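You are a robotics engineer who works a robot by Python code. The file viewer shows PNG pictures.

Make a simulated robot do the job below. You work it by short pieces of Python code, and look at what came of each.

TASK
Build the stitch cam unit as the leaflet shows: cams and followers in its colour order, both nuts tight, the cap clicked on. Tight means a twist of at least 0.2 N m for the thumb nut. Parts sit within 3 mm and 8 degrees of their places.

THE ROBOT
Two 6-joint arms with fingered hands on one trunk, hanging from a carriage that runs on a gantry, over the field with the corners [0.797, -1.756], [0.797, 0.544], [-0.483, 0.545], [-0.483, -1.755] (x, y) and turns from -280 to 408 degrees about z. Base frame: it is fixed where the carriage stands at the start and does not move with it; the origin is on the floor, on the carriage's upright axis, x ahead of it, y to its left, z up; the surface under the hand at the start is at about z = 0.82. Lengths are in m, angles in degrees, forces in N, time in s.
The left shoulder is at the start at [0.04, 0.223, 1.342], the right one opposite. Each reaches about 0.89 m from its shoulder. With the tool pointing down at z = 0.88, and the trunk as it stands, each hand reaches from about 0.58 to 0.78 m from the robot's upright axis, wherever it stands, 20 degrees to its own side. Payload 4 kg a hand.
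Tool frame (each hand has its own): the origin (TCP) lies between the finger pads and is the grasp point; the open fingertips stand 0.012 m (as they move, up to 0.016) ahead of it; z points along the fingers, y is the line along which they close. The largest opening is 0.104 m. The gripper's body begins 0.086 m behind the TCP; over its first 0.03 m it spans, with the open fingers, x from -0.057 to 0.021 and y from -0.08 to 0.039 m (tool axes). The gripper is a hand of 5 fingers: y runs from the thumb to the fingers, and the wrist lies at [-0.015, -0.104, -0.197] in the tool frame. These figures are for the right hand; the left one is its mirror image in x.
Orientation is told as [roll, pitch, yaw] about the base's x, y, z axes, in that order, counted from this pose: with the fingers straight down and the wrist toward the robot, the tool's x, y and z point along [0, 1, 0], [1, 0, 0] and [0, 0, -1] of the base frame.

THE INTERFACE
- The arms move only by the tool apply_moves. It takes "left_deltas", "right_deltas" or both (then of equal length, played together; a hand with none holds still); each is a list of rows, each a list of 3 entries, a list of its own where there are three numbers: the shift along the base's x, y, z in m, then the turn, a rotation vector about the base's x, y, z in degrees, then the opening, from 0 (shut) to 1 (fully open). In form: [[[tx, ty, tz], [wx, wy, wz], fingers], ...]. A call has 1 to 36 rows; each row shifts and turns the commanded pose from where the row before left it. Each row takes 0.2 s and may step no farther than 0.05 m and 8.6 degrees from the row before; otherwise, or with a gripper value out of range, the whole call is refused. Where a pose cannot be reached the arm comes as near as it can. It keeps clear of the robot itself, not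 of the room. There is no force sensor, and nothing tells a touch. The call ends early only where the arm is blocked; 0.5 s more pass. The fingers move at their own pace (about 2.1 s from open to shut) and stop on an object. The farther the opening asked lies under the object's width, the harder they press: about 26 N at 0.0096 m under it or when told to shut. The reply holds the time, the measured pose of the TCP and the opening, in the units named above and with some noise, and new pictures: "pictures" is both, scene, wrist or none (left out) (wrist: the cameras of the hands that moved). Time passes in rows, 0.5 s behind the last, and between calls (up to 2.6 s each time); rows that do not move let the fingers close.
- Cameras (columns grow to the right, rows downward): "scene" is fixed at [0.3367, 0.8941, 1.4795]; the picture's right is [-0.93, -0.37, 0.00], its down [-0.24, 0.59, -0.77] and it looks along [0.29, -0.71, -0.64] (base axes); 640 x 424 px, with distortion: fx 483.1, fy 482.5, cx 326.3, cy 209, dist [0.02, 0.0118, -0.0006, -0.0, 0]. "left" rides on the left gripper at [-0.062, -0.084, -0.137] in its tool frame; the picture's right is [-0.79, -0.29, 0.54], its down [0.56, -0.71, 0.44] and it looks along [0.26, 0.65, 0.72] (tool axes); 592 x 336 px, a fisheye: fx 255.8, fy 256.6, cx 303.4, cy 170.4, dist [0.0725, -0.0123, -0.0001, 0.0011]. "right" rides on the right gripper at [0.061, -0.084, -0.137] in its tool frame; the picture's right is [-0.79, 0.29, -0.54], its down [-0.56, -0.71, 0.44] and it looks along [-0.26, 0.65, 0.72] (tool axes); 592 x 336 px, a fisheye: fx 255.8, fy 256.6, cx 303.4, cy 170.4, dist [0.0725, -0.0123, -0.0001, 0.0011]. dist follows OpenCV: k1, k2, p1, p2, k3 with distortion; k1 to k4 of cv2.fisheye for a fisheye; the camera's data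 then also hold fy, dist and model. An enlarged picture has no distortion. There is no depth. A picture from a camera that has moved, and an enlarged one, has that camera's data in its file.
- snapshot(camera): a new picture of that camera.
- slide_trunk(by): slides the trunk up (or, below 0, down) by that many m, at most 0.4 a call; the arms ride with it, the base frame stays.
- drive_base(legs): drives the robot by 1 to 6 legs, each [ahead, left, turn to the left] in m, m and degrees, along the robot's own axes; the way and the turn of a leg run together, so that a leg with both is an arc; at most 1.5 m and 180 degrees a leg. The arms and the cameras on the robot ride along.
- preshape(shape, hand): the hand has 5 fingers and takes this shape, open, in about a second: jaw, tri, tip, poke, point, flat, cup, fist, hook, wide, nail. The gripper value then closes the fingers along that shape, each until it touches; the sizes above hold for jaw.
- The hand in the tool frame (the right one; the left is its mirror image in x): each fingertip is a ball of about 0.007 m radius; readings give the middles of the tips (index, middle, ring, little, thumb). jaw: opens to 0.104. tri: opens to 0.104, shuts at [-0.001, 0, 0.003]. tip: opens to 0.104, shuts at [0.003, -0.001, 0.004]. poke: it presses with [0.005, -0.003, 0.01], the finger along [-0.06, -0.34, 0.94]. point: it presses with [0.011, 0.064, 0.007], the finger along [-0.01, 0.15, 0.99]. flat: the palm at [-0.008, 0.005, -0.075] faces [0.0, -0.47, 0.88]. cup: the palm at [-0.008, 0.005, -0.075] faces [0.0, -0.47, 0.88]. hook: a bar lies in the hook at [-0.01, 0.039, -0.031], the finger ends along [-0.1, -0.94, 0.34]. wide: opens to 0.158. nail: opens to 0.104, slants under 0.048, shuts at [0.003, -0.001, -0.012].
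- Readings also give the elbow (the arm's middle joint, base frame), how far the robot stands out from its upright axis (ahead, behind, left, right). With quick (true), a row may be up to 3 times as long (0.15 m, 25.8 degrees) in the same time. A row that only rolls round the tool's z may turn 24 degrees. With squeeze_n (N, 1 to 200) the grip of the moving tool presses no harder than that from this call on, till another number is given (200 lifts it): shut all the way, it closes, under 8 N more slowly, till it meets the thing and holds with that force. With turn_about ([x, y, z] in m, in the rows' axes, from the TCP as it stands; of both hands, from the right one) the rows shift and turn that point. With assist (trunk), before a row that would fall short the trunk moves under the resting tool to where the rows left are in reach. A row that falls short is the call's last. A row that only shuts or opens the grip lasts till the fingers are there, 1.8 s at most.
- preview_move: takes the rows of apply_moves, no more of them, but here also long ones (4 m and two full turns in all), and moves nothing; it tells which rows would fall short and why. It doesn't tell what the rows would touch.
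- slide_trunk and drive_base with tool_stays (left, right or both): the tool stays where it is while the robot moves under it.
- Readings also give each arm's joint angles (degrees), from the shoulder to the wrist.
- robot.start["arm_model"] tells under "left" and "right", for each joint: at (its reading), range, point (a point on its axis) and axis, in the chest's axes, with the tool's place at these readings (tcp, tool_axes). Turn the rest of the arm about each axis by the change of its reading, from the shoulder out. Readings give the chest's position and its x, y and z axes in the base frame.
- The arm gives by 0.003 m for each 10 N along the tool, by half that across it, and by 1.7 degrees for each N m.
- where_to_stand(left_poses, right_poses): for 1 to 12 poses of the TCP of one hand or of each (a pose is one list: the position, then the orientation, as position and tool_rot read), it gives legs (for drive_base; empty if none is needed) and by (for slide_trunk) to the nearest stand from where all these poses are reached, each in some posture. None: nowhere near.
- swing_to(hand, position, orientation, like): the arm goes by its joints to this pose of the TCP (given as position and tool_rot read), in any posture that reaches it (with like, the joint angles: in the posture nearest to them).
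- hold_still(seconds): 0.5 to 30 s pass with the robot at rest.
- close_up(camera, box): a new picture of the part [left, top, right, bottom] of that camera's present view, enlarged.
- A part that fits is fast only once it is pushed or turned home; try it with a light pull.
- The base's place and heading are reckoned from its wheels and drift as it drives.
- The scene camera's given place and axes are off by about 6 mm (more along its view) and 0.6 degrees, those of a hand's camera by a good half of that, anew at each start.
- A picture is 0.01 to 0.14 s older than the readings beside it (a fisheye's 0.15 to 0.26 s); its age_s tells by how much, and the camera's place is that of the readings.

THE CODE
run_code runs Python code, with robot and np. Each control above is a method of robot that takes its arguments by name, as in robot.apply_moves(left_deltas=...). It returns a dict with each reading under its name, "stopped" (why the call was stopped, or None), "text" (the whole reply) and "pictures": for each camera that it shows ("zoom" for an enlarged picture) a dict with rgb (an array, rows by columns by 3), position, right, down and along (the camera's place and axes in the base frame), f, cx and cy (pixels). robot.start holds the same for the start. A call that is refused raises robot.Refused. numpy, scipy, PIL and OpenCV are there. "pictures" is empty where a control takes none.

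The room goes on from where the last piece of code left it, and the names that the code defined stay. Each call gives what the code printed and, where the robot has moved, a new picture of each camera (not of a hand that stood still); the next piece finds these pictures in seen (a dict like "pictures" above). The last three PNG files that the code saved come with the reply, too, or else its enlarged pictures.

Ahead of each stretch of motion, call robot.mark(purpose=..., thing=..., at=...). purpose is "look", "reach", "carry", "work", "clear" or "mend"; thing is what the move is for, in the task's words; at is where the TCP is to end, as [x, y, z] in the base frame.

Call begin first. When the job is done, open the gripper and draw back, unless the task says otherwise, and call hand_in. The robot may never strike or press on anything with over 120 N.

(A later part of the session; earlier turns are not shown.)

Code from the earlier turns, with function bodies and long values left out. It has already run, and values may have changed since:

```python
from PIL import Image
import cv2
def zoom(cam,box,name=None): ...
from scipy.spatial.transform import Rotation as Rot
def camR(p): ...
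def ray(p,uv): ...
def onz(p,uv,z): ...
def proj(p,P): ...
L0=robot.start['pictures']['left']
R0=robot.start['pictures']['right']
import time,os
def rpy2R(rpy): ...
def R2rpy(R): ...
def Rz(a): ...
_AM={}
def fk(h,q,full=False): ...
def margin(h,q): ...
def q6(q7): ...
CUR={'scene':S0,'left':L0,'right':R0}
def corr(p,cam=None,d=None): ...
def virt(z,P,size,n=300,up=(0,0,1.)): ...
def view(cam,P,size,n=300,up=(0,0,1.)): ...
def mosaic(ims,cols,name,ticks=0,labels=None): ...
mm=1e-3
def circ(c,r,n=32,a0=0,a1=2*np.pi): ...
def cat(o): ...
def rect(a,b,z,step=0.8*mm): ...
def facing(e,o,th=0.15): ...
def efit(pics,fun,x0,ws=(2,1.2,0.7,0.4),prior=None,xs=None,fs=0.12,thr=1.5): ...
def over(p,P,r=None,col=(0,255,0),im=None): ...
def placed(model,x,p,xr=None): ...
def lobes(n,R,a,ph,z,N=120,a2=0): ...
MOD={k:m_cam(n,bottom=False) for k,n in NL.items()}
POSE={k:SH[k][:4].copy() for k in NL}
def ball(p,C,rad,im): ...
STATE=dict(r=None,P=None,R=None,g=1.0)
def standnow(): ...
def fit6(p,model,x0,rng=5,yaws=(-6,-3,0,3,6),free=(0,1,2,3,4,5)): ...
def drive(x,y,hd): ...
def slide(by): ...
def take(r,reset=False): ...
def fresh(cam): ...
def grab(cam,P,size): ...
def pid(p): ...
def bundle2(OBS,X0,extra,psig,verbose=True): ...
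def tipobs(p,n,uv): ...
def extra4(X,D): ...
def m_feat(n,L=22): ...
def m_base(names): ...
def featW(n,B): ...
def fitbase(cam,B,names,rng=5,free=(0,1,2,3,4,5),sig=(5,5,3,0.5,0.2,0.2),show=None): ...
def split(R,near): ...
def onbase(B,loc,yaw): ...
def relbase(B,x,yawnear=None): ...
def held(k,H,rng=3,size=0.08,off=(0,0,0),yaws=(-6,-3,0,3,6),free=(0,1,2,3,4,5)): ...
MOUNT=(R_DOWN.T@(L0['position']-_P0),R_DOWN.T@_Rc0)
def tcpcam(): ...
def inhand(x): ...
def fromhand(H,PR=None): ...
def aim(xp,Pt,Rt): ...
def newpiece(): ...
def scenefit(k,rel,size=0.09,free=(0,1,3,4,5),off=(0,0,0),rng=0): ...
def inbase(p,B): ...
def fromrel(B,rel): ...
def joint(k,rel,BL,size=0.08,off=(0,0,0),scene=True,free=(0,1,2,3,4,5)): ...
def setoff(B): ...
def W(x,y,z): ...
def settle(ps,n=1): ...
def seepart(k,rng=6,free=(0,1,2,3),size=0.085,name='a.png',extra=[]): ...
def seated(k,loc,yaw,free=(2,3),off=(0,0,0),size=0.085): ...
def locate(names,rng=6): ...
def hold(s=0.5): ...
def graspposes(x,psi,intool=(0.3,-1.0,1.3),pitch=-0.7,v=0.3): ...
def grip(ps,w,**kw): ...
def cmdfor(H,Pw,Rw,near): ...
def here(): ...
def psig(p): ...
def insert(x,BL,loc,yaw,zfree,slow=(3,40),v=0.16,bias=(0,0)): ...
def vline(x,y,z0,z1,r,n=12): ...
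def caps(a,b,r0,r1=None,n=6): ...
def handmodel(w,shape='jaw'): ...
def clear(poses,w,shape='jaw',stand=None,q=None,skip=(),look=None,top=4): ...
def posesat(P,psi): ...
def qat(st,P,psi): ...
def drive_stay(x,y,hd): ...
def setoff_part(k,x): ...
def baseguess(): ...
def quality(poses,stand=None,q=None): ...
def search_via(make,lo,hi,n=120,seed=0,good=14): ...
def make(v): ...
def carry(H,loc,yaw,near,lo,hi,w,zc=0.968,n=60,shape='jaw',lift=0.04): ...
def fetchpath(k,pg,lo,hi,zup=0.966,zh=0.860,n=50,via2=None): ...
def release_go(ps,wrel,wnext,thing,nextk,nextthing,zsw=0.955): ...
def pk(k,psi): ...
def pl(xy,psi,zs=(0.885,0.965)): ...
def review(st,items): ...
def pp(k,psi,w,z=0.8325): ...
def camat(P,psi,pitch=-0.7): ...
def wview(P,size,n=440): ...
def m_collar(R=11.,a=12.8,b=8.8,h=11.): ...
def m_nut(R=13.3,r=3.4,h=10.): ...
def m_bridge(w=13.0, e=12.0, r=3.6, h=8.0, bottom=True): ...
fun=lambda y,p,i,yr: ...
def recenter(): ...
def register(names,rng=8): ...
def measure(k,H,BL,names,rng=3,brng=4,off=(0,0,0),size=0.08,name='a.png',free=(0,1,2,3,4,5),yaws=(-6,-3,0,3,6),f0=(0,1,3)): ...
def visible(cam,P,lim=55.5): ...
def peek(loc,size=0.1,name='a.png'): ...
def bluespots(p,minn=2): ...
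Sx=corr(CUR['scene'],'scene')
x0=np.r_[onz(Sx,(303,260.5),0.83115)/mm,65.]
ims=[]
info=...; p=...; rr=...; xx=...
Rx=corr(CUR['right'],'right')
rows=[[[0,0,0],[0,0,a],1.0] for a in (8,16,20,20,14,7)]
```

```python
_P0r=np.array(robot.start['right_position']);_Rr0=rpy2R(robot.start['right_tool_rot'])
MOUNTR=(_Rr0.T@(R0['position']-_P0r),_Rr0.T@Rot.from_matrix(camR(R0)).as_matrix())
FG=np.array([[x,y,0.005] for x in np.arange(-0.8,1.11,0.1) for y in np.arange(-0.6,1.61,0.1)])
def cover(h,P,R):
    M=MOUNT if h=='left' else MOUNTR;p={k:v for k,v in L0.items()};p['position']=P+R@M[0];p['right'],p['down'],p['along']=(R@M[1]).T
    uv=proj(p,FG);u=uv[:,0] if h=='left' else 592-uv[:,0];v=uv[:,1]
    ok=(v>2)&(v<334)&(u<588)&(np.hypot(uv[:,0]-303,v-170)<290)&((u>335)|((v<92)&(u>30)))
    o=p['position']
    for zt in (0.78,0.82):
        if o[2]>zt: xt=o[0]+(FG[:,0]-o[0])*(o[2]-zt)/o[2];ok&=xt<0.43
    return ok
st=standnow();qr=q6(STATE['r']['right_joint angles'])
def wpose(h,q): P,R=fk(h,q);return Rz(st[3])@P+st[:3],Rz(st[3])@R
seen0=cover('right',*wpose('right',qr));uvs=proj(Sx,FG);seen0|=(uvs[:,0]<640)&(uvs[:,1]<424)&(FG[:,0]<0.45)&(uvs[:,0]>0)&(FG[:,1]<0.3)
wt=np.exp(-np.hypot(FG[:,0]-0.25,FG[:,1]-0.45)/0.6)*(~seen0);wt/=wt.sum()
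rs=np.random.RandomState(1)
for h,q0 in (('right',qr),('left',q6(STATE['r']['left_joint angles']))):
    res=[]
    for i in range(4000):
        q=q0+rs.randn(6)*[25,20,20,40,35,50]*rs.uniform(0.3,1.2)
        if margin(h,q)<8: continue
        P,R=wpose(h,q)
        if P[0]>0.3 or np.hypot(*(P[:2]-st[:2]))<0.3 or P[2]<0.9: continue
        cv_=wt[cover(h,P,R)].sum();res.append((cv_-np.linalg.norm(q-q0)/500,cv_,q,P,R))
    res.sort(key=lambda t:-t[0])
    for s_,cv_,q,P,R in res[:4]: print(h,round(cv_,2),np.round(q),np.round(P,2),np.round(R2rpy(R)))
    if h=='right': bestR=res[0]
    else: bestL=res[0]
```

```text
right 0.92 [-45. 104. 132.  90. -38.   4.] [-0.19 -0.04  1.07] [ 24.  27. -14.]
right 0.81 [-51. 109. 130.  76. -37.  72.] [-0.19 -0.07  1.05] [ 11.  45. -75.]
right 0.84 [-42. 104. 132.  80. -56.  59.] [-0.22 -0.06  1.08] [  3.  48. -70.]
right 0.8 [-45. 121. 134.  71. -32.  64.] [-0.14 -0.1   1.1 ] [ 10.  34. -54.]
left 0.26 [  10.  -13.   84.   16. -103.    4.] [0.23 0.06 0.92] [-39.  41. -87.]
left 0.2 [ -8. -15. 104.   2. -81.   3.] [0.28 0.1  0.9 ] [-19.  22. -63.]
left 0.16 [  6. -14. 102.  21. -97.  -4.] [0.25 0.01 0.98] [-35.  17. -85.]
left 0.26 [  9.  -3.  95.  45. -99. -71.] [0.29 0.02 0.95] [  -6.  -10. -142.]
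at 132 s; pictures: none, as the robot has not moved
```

```python
def jointrows(h,q0,q1,g):
    for n in range(4,60):
        t=np.linspace(0,1,n+1);t=t*t*(3-2*t)*0.6+0.4*t;ps_=[wpose(h,q0+(q1-q0)*a) for a in t]
        rows=[[(b[0]-a[0]).tolist(),np.degrees(Rot.from_matrix(b[1]@a[1].T).as_rotvec()).tolist(),g] for a,b in zip(ps_,ps_[1:])]
        if max(np.linalg.norm(r_[0]) for r_ in rows)<0.047 and max(np.linalg.norm(r_[1]) for r_ in rows)<8.4: return rows
rows=jointrows('right',qr,bestR[2],1.0);print(len(rows))
pv_=robot.preview_move(right_deltas=rows)['text'];print(pv_[:300])
if pv_.startswith('every row'):
    robot.mark(purpose='look',thing='blue cam',at=[float(a) for a in bestR[3]])
    r=robot.apply_moves(right_deltas=rows);take(r);r=robot.hold_still(seconds=0.5);take(r)
    print(r['right_position'],r['right_joint angles'],r['chest position'])
    fresh('right');p=corr(CUR['right'],'right')
    print([(uv,n,np.round(onz(p,uv,0.01),2)[:2].tolist()) for uv,n in bluespots(p,1)])
    Image.fromarray(cv2.resize(p['rgb'],None,fx=2,fy=2,interpolation=cv2.INTER_CUBIC)).save('a.png')
```

```text
9
every row is in reach
right fingertips at the last pose, as now bent (base frame): [[-0.133, -0.047, 1.042], [-0.14, -0.064, 1.034], [-0.147, -0.084, 1.029], [-0.155, -0.112, 1.037], [-0.238, -0.032, 1.092]]
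[-0.1858, -0.0434, 1.067] [-45.5, 105.2, 0.0, 132.4, 90.2, -36.2, 4.5] [-0.0087, 0.3419, 1.4594]
[([524, 20], 13, [1.85, -1.96]), ([57, 264], 83, [-0.64, 1.36]), ([58, 283], 56, [-0.75, 1.34]), ([92, 335], 9, [-0.97, 1.03])]
at 134 s; pictures: scene, right, a.png
```

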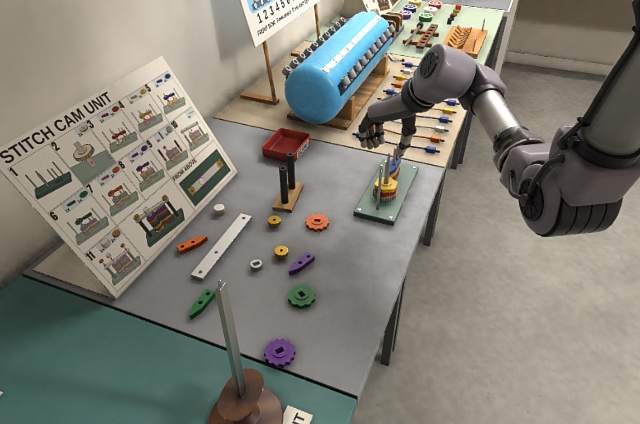

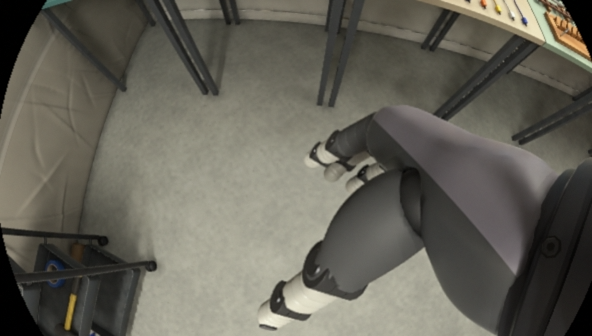

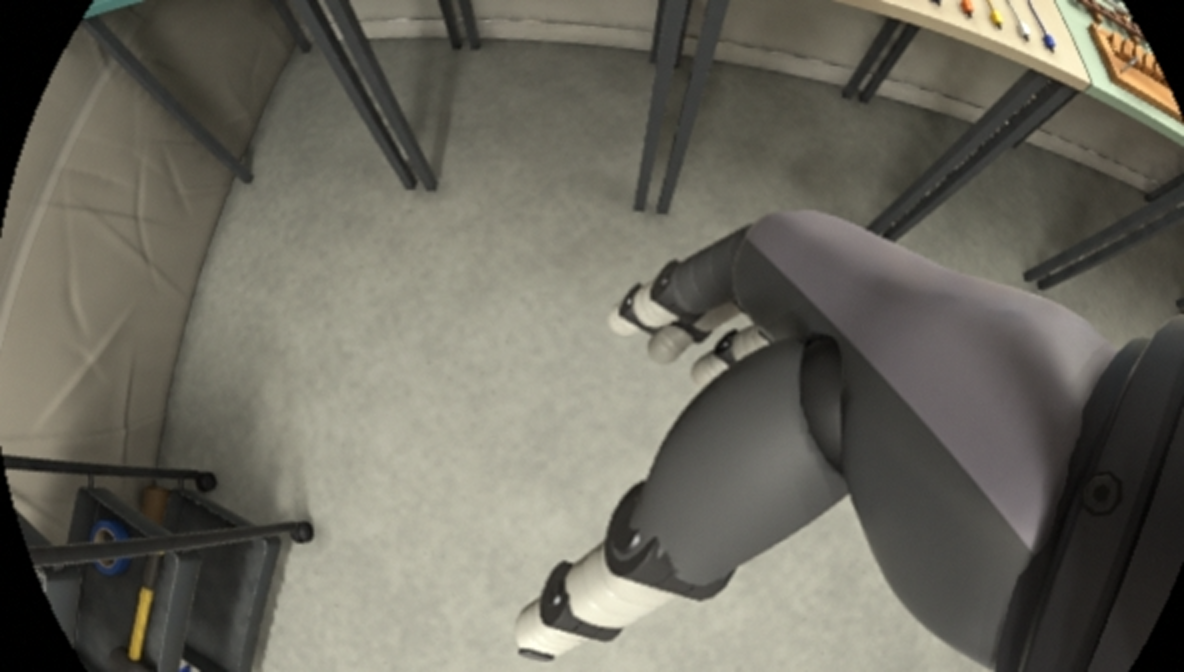

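```python
def scan(cam,step=70,thr=1.2):
    fresh(cam);W_,H_=(640,424) if cam=='scene' else (592,336);found=[]
    for u in range(0,W_-10,step):
        for v in range(0,H_-10,step):
            try: z=robot.close_up(camera=cam,box=[u,v,min(u+step+6,W_),min(v+step+6,H_)])['pictures']['zoom']
            except Exception as e: continue
            a=cv2.GaussianBlur(z['rgb'],(0,0),1.5).astype(float);m=(a[...,2]>a[...,0]*thr+4)&(a[...,2]>a[...,1]*thr+2)
            n,lab,st_,cen=cv2.connectedComponentsWithStats(m.astype(np.uint8))
            for i in range(1,n):
                if st_[i,4]>12:
                    zz=corr(z,cam);d=ray(zz,cen[i])[0];uv=proj(corr(CUR[cam],cam),zz['position']+d)
                    if not any(np.hypot(*(uv-f[0]))<4 for f in found): found.append((uv,int(st_[i,4]),np.round(a[lab==i].mean(0)),np.round(onz(zz,cen[i],0.01),2)[:2]))
    for f in found: print(np.round(f[0]),*f[1:])
scan('right')
ims=[zoom('right',b)['rgb'] for b in ([110,0,250,110],[250,0,400,115])]
mosaic(ims,2,'a.png')
p=corr(CUR['right'],'right')
print([np.round(onz(p,uv,0.0),2)[:2] for uv in ((152,27),(125,90),(80,230),(152,266),(130,335),(250,335),(330,22),(575,95))])
```

```text
[157. -46.] 352 [ 80.  53. 102.] [2.08 1.61]
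[218. -60.] 26 [51. 32. 66.] [2.21 1.  ]
[ 55. 264.] 689 [23. 33. 51.] [-0.65  1.39]
[ 57. 284.] 529 [29. 41. 62.] [-0.76  1.35]
[ 91. 336.] 170 [ 55.  65. 103.] [-0.98  1.04]
[434. -14.] 1564 [ 68.  84. 147.] [ 1.84 -0.95]
[468.  -4.] 2004 [ 69.  84. 145.] [ 1.85 -1.29]
[ 378. -112.] 395 [ 86. 169. 206.] [ 4.41 -0.63]
[ 388. -106.] 22 [103. 192. 233.] [ 4.21 -0.76]
[450. -77.] 8124 [51. 68. 86.] [ 3.65 -1.56]
[514. -56.] 135 [ 96. 188. 229.] [ 3.93 -2.74]
[519. -48.] 838 [ 73. 129. 162.] [ 3.68 -2.73]
[385. -90.] 32 [ 78. 153. 187.] [ 3.4  -0.64]
[396. -87.] 18 [ 77. 151. 183.] [ 3.38 -0.78]
[384. -85.] 21 [ 70. 136. 165.] [ 3.23 -0.61]
[395. -80.] 229 [ 57. 109. 134.] [ 3.14 -0.73]
[588.  13.] 186 [139. 145. 191.] [ 2.97 -3.88]
[424. -46.] 149 [ 69.  80. 130.] [ 2.4  -0.95]
[455. -37.] 156 [ 68.  81. 131.] [ 2.41 -1.29]
[509. -19.] 53 [62. 64. 86.] [ 2.52 -2.03]
[508. -15.] 201 [ 72.  81. 130.] [ 2.4  -1.97]
[522.  16.] 283 [ 78.  86. 129.] [ 1.9  -1.96]
[456. -75.] 8348 [55. 72. 91.] [ 3.65 -1.65]
[401. -80.] 37 [ 59. 113. 139.] [ 3.16 -0.8 ]
[516.   2.] 595 [ 81.  90. 136.] [ 2.11 -1.96]
[461. -19.] 20 [ 84.  85. 107.] [ 2.08 -1.27]
[array([1.04, 1.16]), array([0.51, 1.15]), array([-0.39,  1.21]), array([-0.47,  0.67]), array([-0.88,  0.77]), array([-0.71,  0.12]), array([ 1.14, -0.1 ]), array([ 1.13, -2.42])]
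at 134 s; pictures: a.png
```

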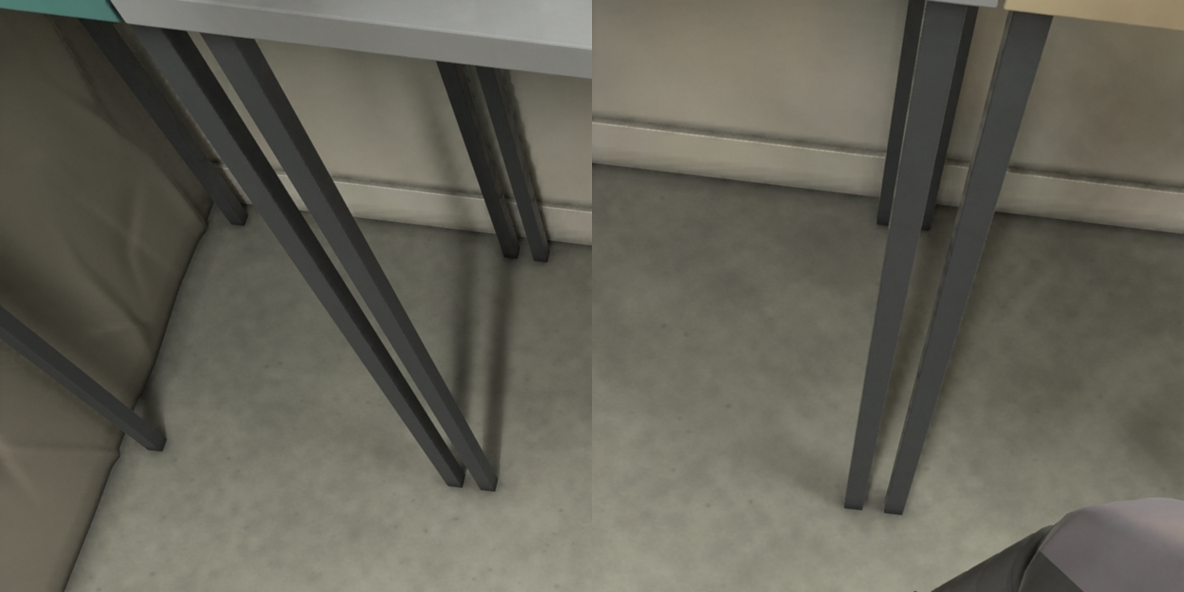

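```python
ims=[zoom('left',b)['rgb'] for b in ([60,230,260,336],[60,280,160,336])]+[zoom('right',b)['rgb'] for b in ([60,240,280,336],[40,0,200,60])]
mosaic(ims,2,'a.png')
```

```text
at 134 s; pictures: a.png
```

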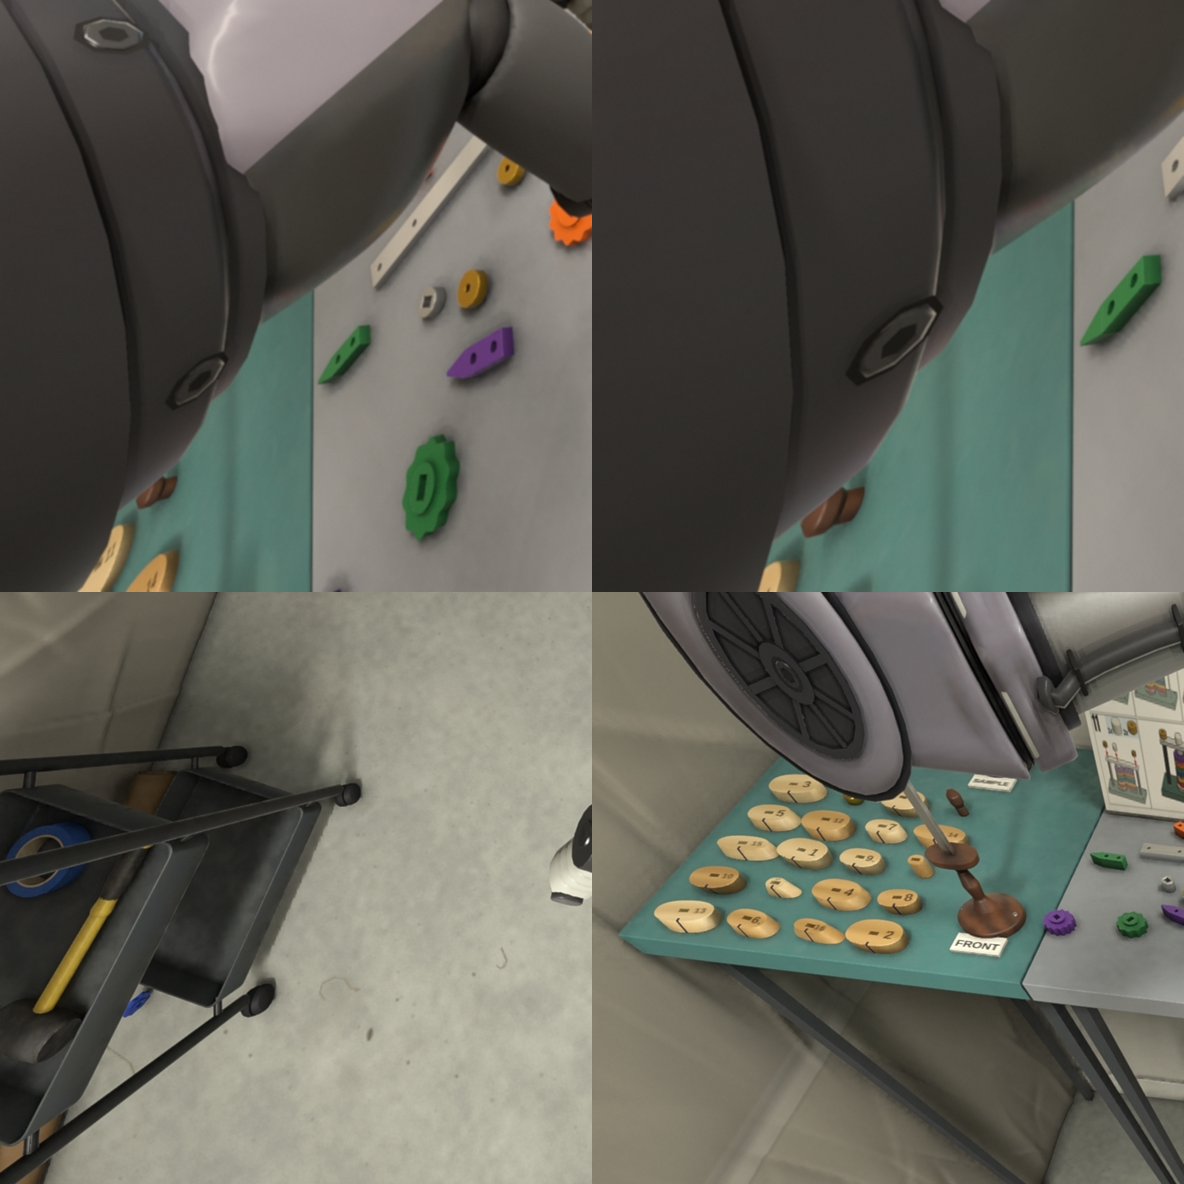

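```python
zz=corr(zoom('right',[78,318,108,336]),'right')
pv1=virt(zz,[-0.98,1.04,0.01],0.3,600)
zw=corr(zoom('right',[30,230,200,336]),'right');pv2=virt(zw,[-0.85,0.95,0.1],1.1,600)
mosaic([pv1,pv2],2,'a.png',ticks=50)
print(zz['position'],zz['f'])
```

```text
[-0.1899 -0.0391  1.2386] 1925.6
at 134 s; pictures: a.png
```

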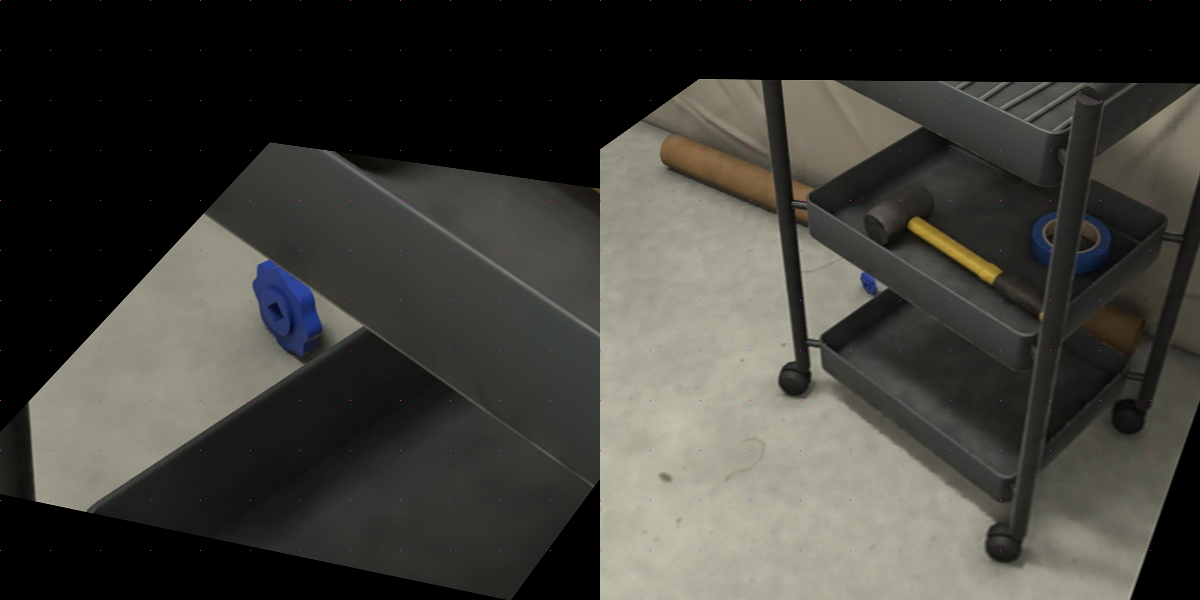

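```python
print('cam',onz(pv1,(288,308),0.024))
wh={n:onz(pv2,uv,0.026) for n,uv in dict(near=(403,542),right=(529,416),left=(195,378)).items()};print(wh)
def atxy(p,uv,xy):
    d=ray(p,uv)[0];o=p['position'];t=np.dot(np.array(xy)-o[:2],d[:2])/np.dot(d[:2],d[:2]);return o+t*d
print('leg top',atxy(pv2,(488,97),wh['near'][:2]),'leg bottom',atxy(pv2,(415,520),wh['near'][:2]))
for nm,uv in dict(shelf1=(408,490),shelf2=(435,345),shelf3=(465,155)).items(): print(nm,atxy(pv2,uv,wh['near'][:2]))
print('tube',onz(pv2,(68,150),0.035),onz(pv2,(535,335),0.035),'curtain foot',onz(pv2,(60,128),0.0),onz(pv2,(560,335),0.0))
zw2=corr(zoom('right',[0,190,120,336]),'right');zw3=corr(zoom('right',[100,290,300,336]),'right')
mosaic([virt(zw2,[-0.6,0.85,0.5],1.3,600),virt(zw3,[-0.9,0.5,0.0],1.6,600)],2,'a.png')
```

```text
cam [-0.9719  1.0194  0.024 ]
{'near': array([-0.4654,  0.6576,  0.026 ]), 'right': array([-0.4039,  0.9924,  0.026 ]), 'left': array([-0.9357,  0.7416,  0.026 ])}
leg top [-0.4495  0.6635  0.8   ] leg bottom [-0.4536  0.662   0.0911]
shelf1 [-0.4689  0.6562  0.1624]
shelf2 [-0.4625  0.6587  0.4633]
shelf3 [-0.4615  0.6591  0.7337]
tube [-1.6209  1.1268  0.035 ] [-0.4701  1.1703  0.035 ] curtain foot [-1.7472  1.2195  0.    ] [-0.4384  1.232   0.    ]
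at 134 s; pictures: a.png
```

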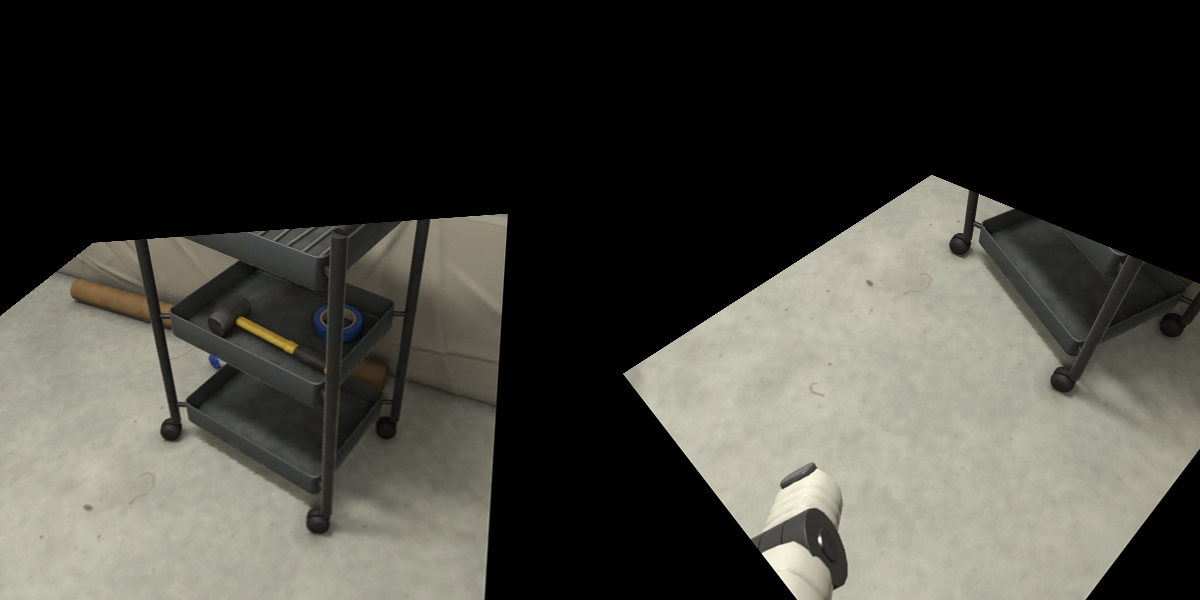

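```python
lib30=r'''
def standR(az,spin,lean=0):
    n=np.array([np.cos(np.radians(az)),np.sin(np.radians(az)),0]);u=np.array([0,0,1.]);R=np.c_[u,np.cross(n,u),n]
    return Rot.from_rotvec(np.radians(lean)*np.cross(n,u)).as_matrix()@R@Rz(spin)
def m_cam2(n):
    top=cat([rect(12.8*mm,8.8*mm,0,0.8*mm),circ((0,0,0),12.45*mm,30),lobes(n,25*mm,2.95*mm,0,-2.5*mm,96)]);bot=lobes(n,25*mm,2.95*mm,0,-11*mm,64)
    return lambda o:cat([top,facing(bot,o,0.6)])
def funstand(y,p,i,yr):
    def RP(y): R=standR(y[2],y[3]);return R,np.r_[y[:2]*mm,0.0232]+R[:,2]*0.0068
    R,P=RP(yr);Pm,T=m_cam2(8)(R.T@(p['position']-P));R,P=RP(y);return Pm@R.T+P,T@R.T
'''
exec(lib30)
pv3=virt(zz,[-0.972,1.0194,0.024],0.09,360);res=[]
for az in (-130,-115,-100):
    for spin in (22.5,67.5,112.5,157.5):
        y,info,sd,rr=efit([pv3],funstand,[-972,1019.4,az,spin],ws=(3,2,1.3,0.8));res.append((info[0][1],y,info,rr))
res.sort(key=lambda t:-np.nanmean(np.abs(t[3][0])<0.4));print([(np.round(r_[1],1),r_[2]) for r_ in res[:3]])
y=res[0][1];CAMF=y.copy()
mosaic([over(pv3,funstand(y,pv3,0,y)[0]),pv3],2,'a.png')
ims=[zoom('right',b)['rgb'] for b in ([0,0,200,120],[150,0,400,40])]
mosaic(ims,2,'b.png')
st=standnow();pts=fk('left',q6(STATE['r']['left_joint angles']),True)[2]@Rz(st[3]).T+st[:3];print(pts)
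p=corr(robot.snapshot(camera='scene')['pictures']['scene'],'scene');z_=corr(zoom('scene',[340,0,640,250]),'scene');im=z_['rgb'].copy()
for c_,rad in ((pts[2],0.06),(pts[3],0.05),(pts[4],0.045),(pts[5],0.045),((pts[1]+pts[2])/2,0.05),((pts[3]+pts[4])/2,0.035)): im=ball(z_,c_,rad,im);im=ball(z_,c_,0.001,im)
Image.fromarray(cv2.resize(im,None,fx=1.6,fy=1.6,interpolation=cv2.INTER_CUBIC)).save('c.png')
```

```text
[(array([-973.5, 1020.6, -110.3,  140. ]), [(0.7, 0.11)]), (array([-973.4, 1020.6, -110.2,    5. ]), [(0.58, 0.104)]), (array([-973.5, 1020.6, -110.2,   95. ]), [(0.58, 0.113)])]
[[0.1434 0.3829 1.4594]
 [0.2047 0.418  1.4594]
 [0.2379 0.3528 1.1218]
 [0.2882 0.2642 1.104 ]
 [0.4399 0.1145 1.1551]
 [0.4709 0.1018 1.1114]]
at 134 s; pictures: a.png, b.png, c.png
```

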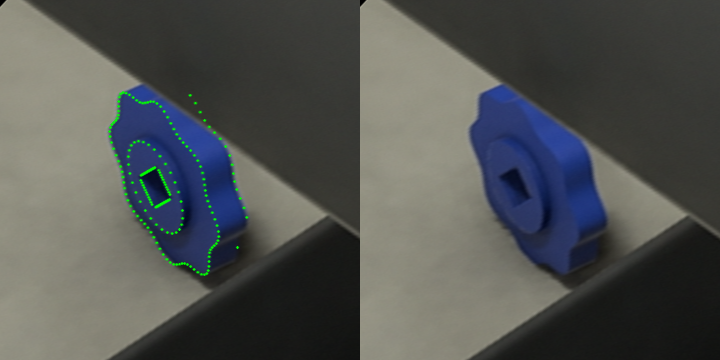

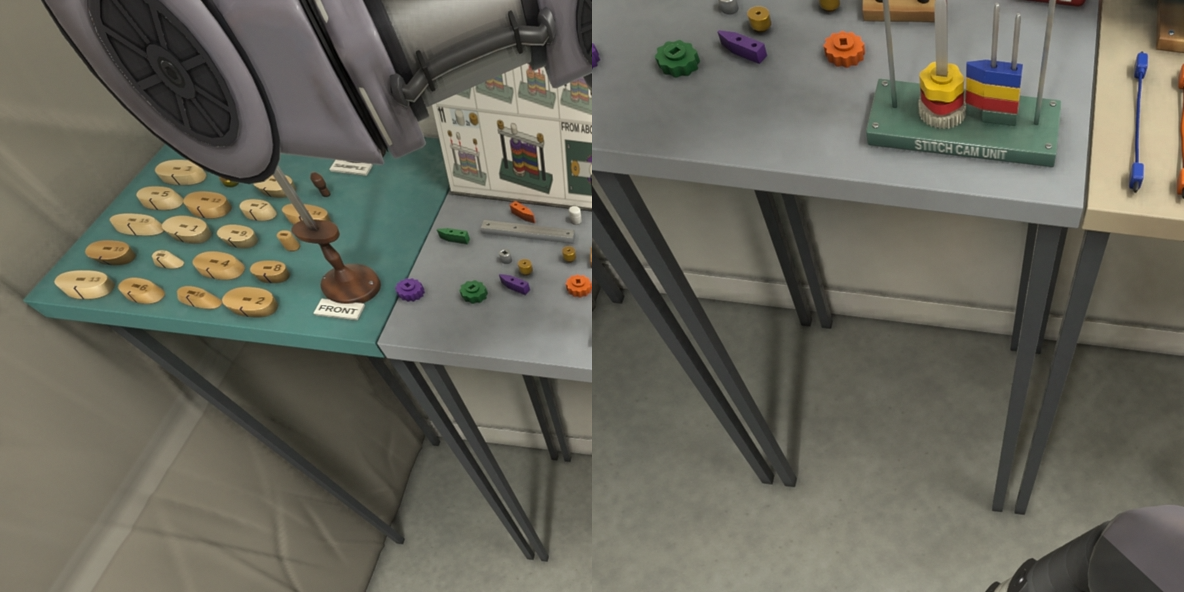

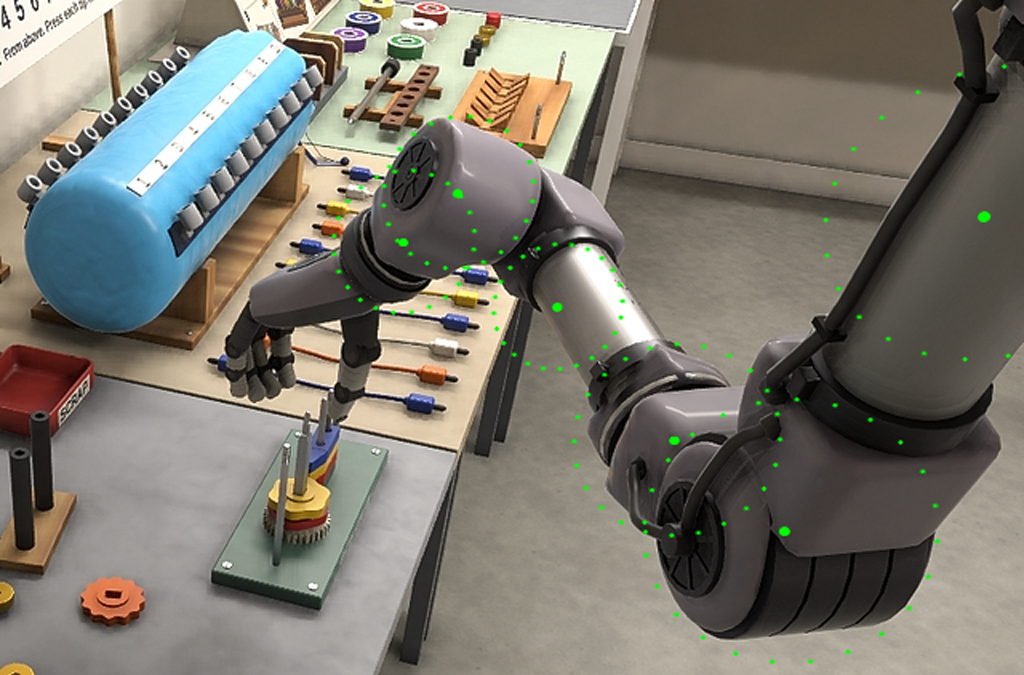

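```python
lib31=r'''
from scipy.optimize import minimize
TRO=dict(o=np.array([-0.460,0.660]),ang=170.1,L=0.482,D=0.34)
def trolley_sdf(P):
    a=np.radians(TRO['ang']);d=P[...,:2]-TRO['o'];u=d@[np.cos(a),np.sin(a)];v=d@[np.sin(a),-np.cos(a)];z=P[...,2];L,D=TRO['L'],TRO['D']
    leg=np.hypot(np.minimum(np.abs(u),np.abs(u-L)),np.minimum(np.abs(v),np.abs(v-D)))
    s=np.minimum(np.hypot(leg,np.maximum(z-0.80,0))-0.013,np.hypot(leg,z-0.026)-0.03)
    for z0,z1 in ((0.11,0.175),(0.41,0.475),(0.68,0.745)):
        q=np.stack([np.abs(u-L/2)-(L/2-0.018),np.abs(v-D/2)-(D/2-0.002),np.abs(z-(z0+z1)/2)-(z1-z0)/2],-1)
        s=np.minimum(s,np.linalg.norm(np.maximum(q,0),axis=-1)+np.minimum(q.max(-1),0))
    return np.minimum(s,np.hypot(P[...,1]-(1.17+0.038*(P[...,0]+0.47)),z-0.035)-0.04)
def armspheres(h,q,st,w=0.03):
    P,R,pts,axs=fk(h,q,True);sg=1 if h=='left' else -1
    S={'upper':caps(pts[1],pts[2],0.05,0.048,9),'shoulder':np.array([[*pts[1],0.068],[*pts[0],0.07]]),'elbow':caps(pts[2]-0.02*axs[2],pts[2]+0.02*axs[2],0.056,n=3),
       'fore':np.vstack([caps(pts[2],pts[3],0.05,0.046,4),caps(pts[3],pts[4],0.04,0.04,8)]),'wrist':np.vstack([caps(pts[4]-0.035*axs[4],pts[4]+0.035*axs[4],0.043,n=3)])}
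    for k,v in handmodel(w).items(): S[k]=np.c_[(v[:,:3]*[sg,1,1])@R.T+P,v[:,3]]
    S['trunk']=np.vstack([caps((0,0,-0.0),(0,0,0.5),0.094,n=6),caps((0.02,-0.15,0),(0.02,0.15,0),0.075,n=5)])
    Rc=Rz(st[3])
    return {k:np.c_[v[:,:3]@Rc.T+st[:3],v[:,3]] for k,v in S.items()},Rc@P+st[:3],Rc@R
def gaps(S): return {k:(trolley_sdf(v[:,:3])-v[:,3]).min() for k,v in S.items()}
'''
exec(lib31)
CAMP=np.array([-0.9735,1.0206,0.0232])
def solve(h,tgt,tip,seed,ori=None,ztop=0.668):
    rg=_AM[h]['rng']
    def un(v): return v[:6]*57.3,np.array([v[7],v[8],v[9],v[6]*57.3])
    def cons(v):
        q,st=un(v);S,P,R=armspheres(h,q,st);A=np.vstack([a for k,a in S.items() if k!='trunk']);T=S['trunk']
        return np.r_[trolley_sdf(A[:,:3])-A[:,3]-v[10],trolley_sdf(T[:,:3])-T[:,3]-0.008,A[:,2]-A[:,3]-0.002]*10
    def eq(v):
        q,st=un(v);P,R=fk(h,q);Rc=Rz(st[3]);e=(Rc@(P+R@tip)+st[:3]-tgt)*10
        return e
    b=[((lo+2)/57.3,(hi-2)/57.3) for lo,hi in rg]+[(-4,4),(-0.483,0),(0,0.544),(ztop,1.0),(-0.2,0.2)]
    c=[dict(type='ineq',fun=cons),dict(type='eq',fun=eq)]
    if ori is not None: c.append(dict(type='ineq',fun=lambda v:ori(Rz(v[6]*57.3)@fk(h,v[:6]*57.3)[1])))
    s=minimize(lambda v:-10*v[10],seed,method='SLSQP',bounds=b,constraints=c,options=dict(maxiter=60))
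    ok=np.abs(eq(s.x)).max()<0.01 and cons(s.x).min()>-0.01
    return (s.x[10] if ok else -9),s.x
rs=np.random.RandomState(0);t=time.time();out=[]
for i in range(8):
    h='left';seed=np.r_[np.array([rs.uniform(-10,40),rs.uniform(30,70),rs.uniform(20,60),rs.uniform(-60,60),rs.uniform(-40,40),rs.uniform(-60,60),rs.uniform(75,115)])/57.3,-0.483,0.53,0.668,0]
    m,v=solve(h,CAMP+[0,0,0.016],np.array([0,0,0.003]),seed);out.append((m,v))
    q,st=v[:6]*57.3,np.array([v[7],v[8],v[9],v[6]*57.3]);S,P,R=armspheres(h,q,st)
    print(round(m*1e3),np.round(q),np.round(st,3),np.round(R2rpy(R)),{k:round(g*1e3) for k,g in gaps(S).items() if g<m+0.004 or k=='trunk'})
print(time.time()-t)
```

```text
-9000 [ -27.   42.   19.   90.    1. -105.] [-0.278  0.544  0.668 42.549] [54. 48. 48.] {'trunk': 8}
26 [ 15.  15.  56.   4. -40.  45.] [-0.483  0.544  0.668 96.856] [-14.   7. 139.] {'upper': 26, 'elbow': 26, 'fore': 26, 'wrist': 26, 'cam': 26, 'trunk': 11}
26 [ 15.  15.  56.   4. -40.  45.] [-0.483  0.544  0.668 96.856] [-14.   7. 139.] {'upper': 26, 'elbow': 26, 'fore': 26, 'wrist': 26, 'cam': 26, 'trunk': 11}
9 [ 19.  24.  30. -99.  25.  38.] [-0.419  0.544  0.668 98.744] [41. 14. 44.] {'elbow': 9, 'fore': 9, 'wrist': 9, 'barrel': 9, 'cam': 9, 'trunk': 15}
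26 [ 15.  15.  56.   4. -40.  45.] [-0.483  0.544  0.668 96.856] [-14.   7. 139.] {'upper': 26, 'elbow': 26, 'fore': 26, 'wrist': 26, 'cam': 26, 'trunk': 11}
-9000 [ -29.   45.    7. -162.   -7.  170.] [-0.285  0.544  0.668 39.369] [59. 37. 68.] {'trunk': 8}
26 [ 15.  15.  56.   4. -40.  45.] [-0.483  0.544  0.668 96.856] [-14.   7. 139.] {'upper': 26, 'elbow': 26, 'fore': 26, 'wrist': 26, 'cam': 26, 'trunk': 11}
-4 [ -12.   44.   55.  162.  -20. -112.] [-0.483  0.544  0.668 78.846] [ -5. -25.  91.] {'fore': -4, 'trunk': 10}
12.61508560180664
at 134 s; pictures: none, as the robot has not moved
```

```python
nrm=np.array([np.cos(np.radians(69.8)),np.sin(np.radians(69.8)),0]);pln=np.array([-nrm[1],nrm[0],0])
def trial(h,seeds,ori,tgt=CAMP+[0,0,0.014],tip=np.array([0,0,0.003]),top=3):
    out=[]
    for sd_ in seeds:
        m,v=solve(h,tgt,tip,np.r_[np.array(sd_)/57.3,-0.483,0.535,0.668,0],ori)
        if m>-1 and not any(np.abs(v-o[1]).max()<0.1 for o in out): out.append((m,v))
    out.sort(key=lambda t:-t[0])
    for m,v in out[:top]:
        q,st=v[:6]*57.3,np.array([v[7],v[8],v[9],v[6]*57.3]);S,P,R=armspheres(h,q,st)
        print('  ',h,round(m*1e3),np.round(q),np.round(st,3),np.round(R2rpy(R)),'elbow',np.round(S['elbow'][1,:3],2),[k for k,g in gaps(S).items() if g<m+0.004])
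    return out
t=time.time();rs=np.random.RandomState(0)
sl=[[15,15,56,4,-40,45,97],[15,15,56,4,-40,-20,97],[10,55,40,-30,0,0,90],[0,55,40,60,-30,-60,85],[20,45,20,0,-20,0,100],[30,30,30,-90,30,90,110],[0,20,60,30,-40,-30,80]]
print('face pinch');o1=trial('left',sl,lambda R:[R[:,1]@nrm-np.cos(np.radians(12))])
print('rim pinch');o2=trial('left',sl,lambda R:[R[:,1]@pln-np.cos(np.radians(10))])
sr=[[rs.uniform(-50,30),rs.uniform(10,70),rs.uniform(20,70),rs.uniform(-150,150),rs.uniform(-60,60),rs.uniform(-150,150),rs.uniform(-150,-70) if i%2 else rs.uniform(170,240)] for i in range(10)]
print('right, any');o3=trial('right',sr,None)
print(time.time()-t)
```

```text
face pinch
   left 14 [ 20.  15.  55.  37. -43. -69.] [-0.483  0.544  0.668 99.866] [19.  4. 59.] elbow [-0.82  0.67  0.37] ['elbow', 'fore', 'cam', 'trunk']
   left 8 [ 18.  19.  56.  33. -44. -35.] [-0.483  0.544  0.668 95.554] [ 5.  4. 81.] elbow [-0.83  0.68  0.37] ['elbow', 'fore', 'cam', 'trunk']
   left -16 [ -19.   45.   57. -102.   10.  138.] [-0.483  0.544  0.668 73.113] [14. -1. 82.] elbow [-0.93  0.67  0.43] ['shoulder', 'fore', 'cam']
rim pinch
   left 17 [  4.  23.  63.  -2. -52.  79.] [-0.483  0.544  0.668 85.06 ] [ -9.  10. 158.] elbow [-0.83  0.67  0.35] ['upper', 'wrist', 'cam', 'trunk']
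   left 8 [ 22.  18.  40.  42. -18.  32.] [ -0.426   0.544   0.668 102.425] [-41.   7. 152.] elbow [-0.79  0.66  0.37] ['elbow', 'fore', 'wrist']
   left 5 [ 15.  29.  27. -99.   9. 170.] [-0.398  0.544  0.668 94.406] [-27.  -1. 150.] elbow [-0.8   0.66  0.39] ['elbow', 'fore', 'wrist']
right, any
   right 8 [-28.  34.   4.  52.  -6.  -3.] [  -0.483    0.414    0.668 -115.622] [-45.  26. 178.] elbow [-0.83  0.65  0.4 ] ['fore', 'wrist', 'cam']
   right -27 [ -26.   36.    4.  -22.   -6. -170.] [ -0.483   0.363   0.668 229.2  ] [27. -2. 79.] elbow [-0.77  0.68  0.41] ['elbow', 'wrist', 'barrel']
   right -28 [ -64.   53.   61.  151.  -13. -114.] [  -0.483    0.544    0.668 -119.305] [ -14.   28. -115.] elbow [-0.85  0.9   0.55] ['fore']
32.91549110412598
at 134 s; pictures: none, as the robot has not moved
```

```python
t=time.time()
so=[[-10,55,40,-30,0,0,80],[0,55,40,60,-30,-60,85],[-15,50,50,-100,10,138,75],[-10,60,50,20,-20,0,80]]
def outside(R): return [1.0]
def solve_out(h,tgt,tip,seed,ori=None):
    # the same, with the space between the shelves closed
    global trolley_sdf
    keep=trolley_sdf
    def closed(P):
        a=np.radians(TRO['ang']);d=P[...,:2]-TRO['o'];u=d@[np.cos(a),np.sin(a)];v=d@[np.sin(a),-np.cos(a)];L,D=TRO['L'],TRO['D']
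        q=np.stack([np.abs(u-L/2)-L/2,np.abs(v-D/2)-D/2,np.abs(P[...,2]-0.4)-0.39],-1)
        return np.minimum(keep(P),np.linalg.norm(np.maximum(q,0),axis=-1)+np.minimum(q.max(-1),0)-0.005)
    trolley_sdf=closed
    try: return trial(h,seed,ori,tgt,tip,top=1)
    finally: trolley_sdf=keep
print('bare');solve_out('left',CAMP+[0,0,0.014],np.array([0,0,0.003]),so)
print('bar');solve_out('left',CAMP+[0,0.015,0.0],np.array([0,0,0.16]),so)
for tg in ([-1.0,0.95,0.012],[-1.02,0.88,0.012],[-1.03,0.8,0.012],[-1.0,0.7,0.012]):
    print(tg);solve_out('left',np.array(tg),np.zeros(3),so[:3],lambda R:[-R[2,2]-np.cos(np.radians(4))])
print(time.time()-t)
```

```text
bare
   left -6 [-12.  43.  53. 162. -16. -82.] [-0.483  0.544  0.668 78.686] [-30. -15. 118.] elbow [-0.93  0.65  0.42] ['fore', 'cam']
bar
   left 89 [ -2.  49.  42. 156. -35. -59.] [-0.483  0.471  0.668 85.087] [-50. -12. 128.] elbow [-0.96  0.57  0.44] ['shoulder', 'fore', 'cam', 'trunk']
[-1.0, 0.95, 0.012]
   left -6 [-17.  44.  66.  85. -26. -49.] [-0.483  0.544  0.668 78.588] [ 0. -0. 75.] elbow [-0.94  0.63  0.42] ['fore']
[-1.02, 0.88, 0.012]
   left 40 [-11.  45.  59.  97. -39. -74.] [-0.483  0.516  0.668 83.388] [ 0. -0. 63.] elbow [-0.94  0.59  0.42] ['shoulder', 'fore', 'cam', 'trunk']
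[-1.03, 0.8, 0.012]
   left 67 [  1.  39.  55.  85. -48. -77.] [-0.481  0.463  0.669 92.455] [-0. -0. 62.] elbow [-0.92  0.52  0.4 ] ['cam', 'palm', 'fingers']
[-1.0, 0.7, 0.012]
59.25405144691467
at 134 s; pictures: none, as the robot has not moved
```

```python
lib32=r'''
def armspheres(h,q,st,w=0.03,hm=None):
    P,R,pts,axs=fk(h,q,True);sg=1 if h=='left' else -1
    d=axs[3]*np.sign(axs[3]@(pts[4]-pts[3]));e=pts[3]+d*((pts[4]-pts[3])@d);u=(pts[2]-pts[1])/np.linalg.norm(pts[2]-pts[1])
    ud=np.cross(axs[1],axs[2]);ud*=np.sign(ud@u)/np.linalg.norm(ud);ue=pts[1]+ud*((pts[2]-pts[1])@ud)
    S={'upper':np.vstack([caps(pts[1],ue-0.07*ud,0.046,0.046,8),caps(ue-0.06*ud,ue-0.03*ud,0.056,n=2)]),'shoulder':np.array([[*pts[1],0.068],[*pts[0],0.07]]),'elbow':caps(pts[2]-0.02*axs[2],pts[2]+0.02*axs[2],0.056,n=3),
       'fore':np.vstack([caps(pts[3]-0.05*d,pts[3]+0.005*d,0.05,0.045,3),caps(pts[3]+0.04*d,e-0.05*d,0.034,0.034,6)]),'wrist':np.vstack([caps(e-0.025*d,e,0.042,n=2),caps(e,pts[4],0.04,n=3)])}
    for k,v in (hm or handmodel(w)).items(): S[k]=np.c_[(v[:,:3]*[sg,1,1])@R.T+P,v[:,3]]
    S['trunk']=np.vstack([caps((0,0,-0.0),(0,0,0.5),0.094,n=6),caps((0.02,-0.15,0),(0.02,0.15,0),0.075,n=5)])
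    Rc=Rz(st[3])
    return {k:np.c_[v[:,:3]@Rc.T+st[:3],v[:,3]] for k,v in S.items()},Rc@P+st[:3],Rc@R
def silhouette(p,S,im=None):
    im=p['rgb'].copy() if im is None else im;m=np.zeros(im.shape[:2],np.uint8)
    for v in S.values():
        for c in v:
            d=c[:3]-p['position'];D=np.linalg.norm(d);d/=D
            if d@p['along']<0.3 or D<c[3]*1.3: continue
            a=np.cross(d,[0.01,0,1.]);a/=np.linalg.norm(a);b=np.cross(d,a);t=np.linspace(0,2*np.pi,24)[:,None];k=c[3]/np.sqrt(1-(c[3]/D)**2)
            cv2.fillPoly(m,[np.clip(np.round(proj(p,c[:3]+k*(np.cos(t)*a+np.sin(t)*b))),-9999,9999).astype(np.int32)],1)
    im[cv2.morphologyEx(m,cv2.MORPH_GRADIENT,np.ones((2,2),np.uint8))>0]=(0,255,0);return im
'''
exec(lib32)
S,P,R=armspheres('left',q6(STATE['r']['left_joint angles']),standnow(),0.04)
Image.fromarray(cv2.resize(silhouette(z_,S),None,fx=1.6,fy=1.6,interpolation=cv2.INTER_CUBIC)).save('a.png')
zs=[corr(zoom('right',b),'right') for b in ([60,0,200,30],[150,0,330,20])]
mosaic([silhouette(p,S) for p in zs],2,'b.png')
```

```text
at 134 s; pictures: a.png, b.png
```

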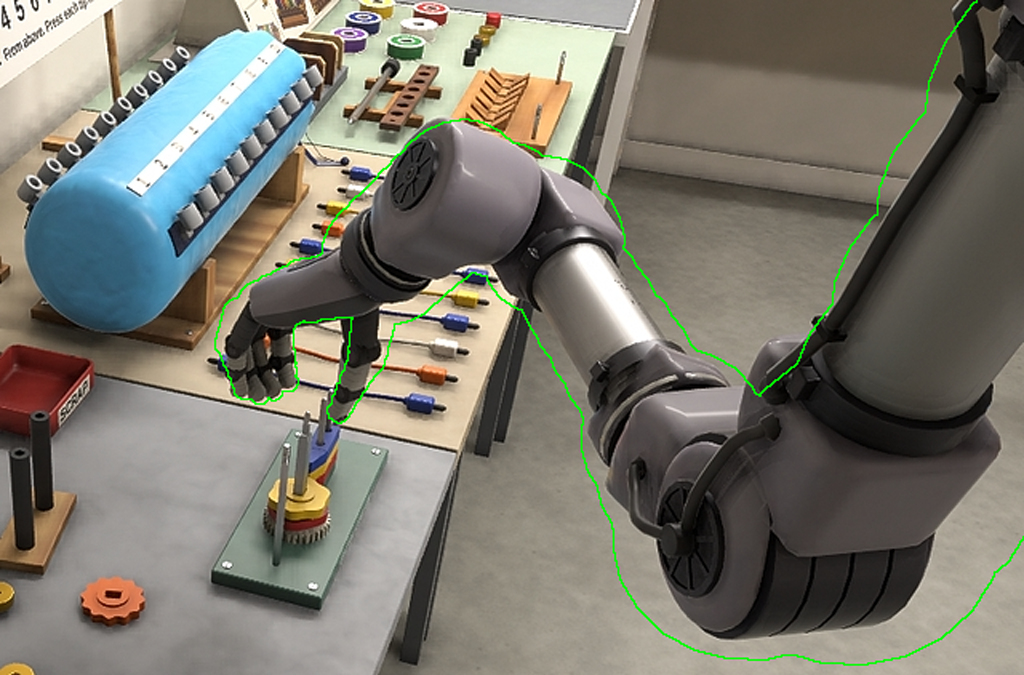

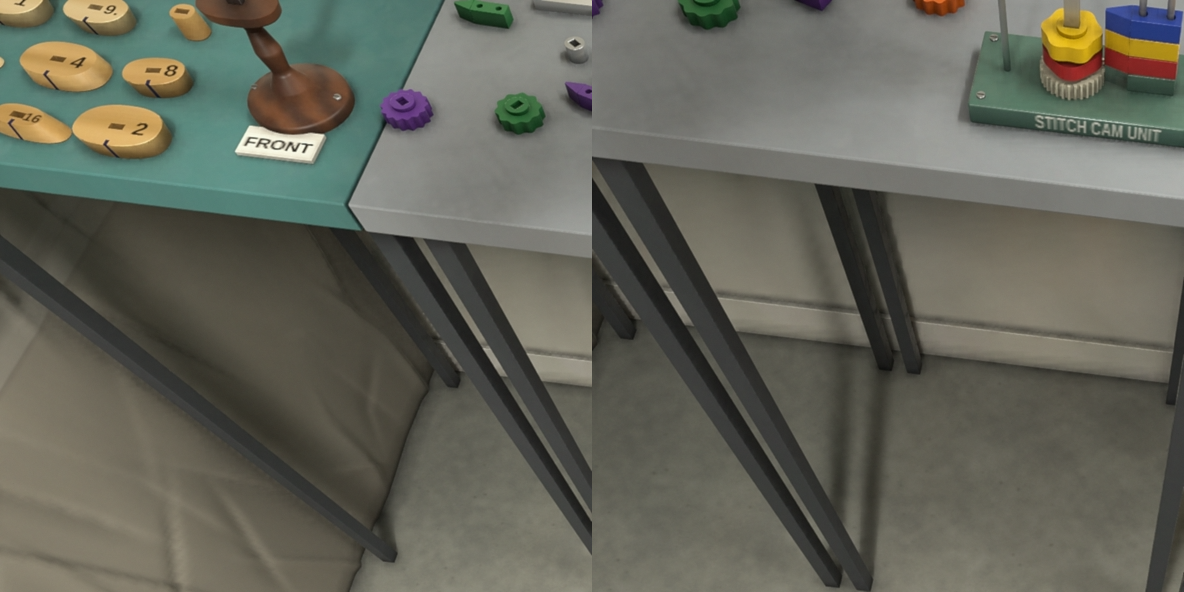

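```python
t=time.time()
so=[[-10,55,40,-30,0,0,80],[0,55,40,60,-30,-60,85],[-15,50,50,-100,10,138,75],[-12,43,53,160,-16,-82,78],[-15,45,55,-140,20,140,78],[-15,45,55,90,-20,-50,78],[-15,45,55,-20,20,50,78]]
def solve_out(h,tgt,tip,seed,ori=None,top=3):
    global trolley_sdf
    keep=trolley_sdf
    def closed(P):
        a=np.radians(TRO['ang']);d=P[...,:2]-TRO['o'];u=d@[np.cos(a),np.sin(a)];v=d@[np.sin(a),-np.cos(a)];L,D=TRO['L'],TRO['D']
        q=np.stack([np.abs(u-L/2)-L/2,np.abs(v-D/2)-D/2,np.abs(P[...,2]-0.4)-0.39],-1)
        return np.minimum(keep(P),np.linalg.norm(np.maximum(q,0),axis=-1)+np.minimum(q.max(-1),0)+0.02)
    trolley_sdf=closed
    try: return trial(h,seed,ori,tgt,tip,top=top)
    finally: trolley_sdf=keep
print('outside any');solve_out('left',CAMP+[0,0,0.016],np.array([0,0,0.003]),so)
print('outside face');oo=solve_out('left',CAMP+[0,0,0.016],np.array([0,0,0.003]),so,lambda R:[R[:,1]@nrm-np.cos(np.radians(15))])
print('through face');o1=trial('left',sl[:2]+sl[6:],lambda R:[R[:,1]@nrm-np.cos(np.radians(15))])
print(time.time()-t)
```

```text
outside any
   left 4 [ -17.   41.   54. -121.    5. -112.] [-0.483  0.544  0.668 77.59 ] [-42.  14. 159.] elbow [-0.92  0.64  0.41] ['shoulder', 'fore']
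   left 4 [ -17.   42.   54. -138.   -2. -112.] [-0.483  0.544  0.668 77.587] [-39.   0. 147.] elbow [-0.92  0.64  0.41] ['shoulder', 'fore']
   left -1 [  -6.   39.   52.  162.  -20. -109.] [-0.483  0.544  0.668 83.647] [-15. -27. 104.] elbow [-0.92  0.63  0.4 ] ['fore', 'cam']
outside face
   left -8 [ -23.   50.   63.  162.  -11. -127.] [-0.483  0.53   0.668 70.826] [ 17. -15.  67.] elbow [-0.95  0.67  0.45] ['shoulder', 'fore']
   left -8 [ -21.   44.   60. -159.  -11.  170.] [-0.483  0.544  0.668 74.478] [ 36. -11.  60.] elbow [-0.93  0.65  0.43] ['shoulder', 'fore', 'cam']
   left -13 [ -18.   46.   56. -104.   14.  144.] [-0.483  0.544  0.668 73.176] [10.  0. 85.] elbow [-0.94  0.67  0.43] ['shoulder', 'fore', 'cam']
through face
   left 17 [ 21.  15.  53.  44. -41. -81.] [ -0.477   0.544   0.668 102.339] [23.  1. 55.] elbow [-0.82  0.66  0.37] ['elbow', 'fore', 'cam', 'trunk']
   left 9 [ 17.  20.  56.  32. -44. -30.] [-0.483  0.544  0.668 94.663] [ 4.  5. 84.] elbow [-0.84  0.68  0.37] ['elbow', 'fore', 'cam', 'trunk']
20.463289737701416
at 134 s; pictures: none, as the robot has not moved
```

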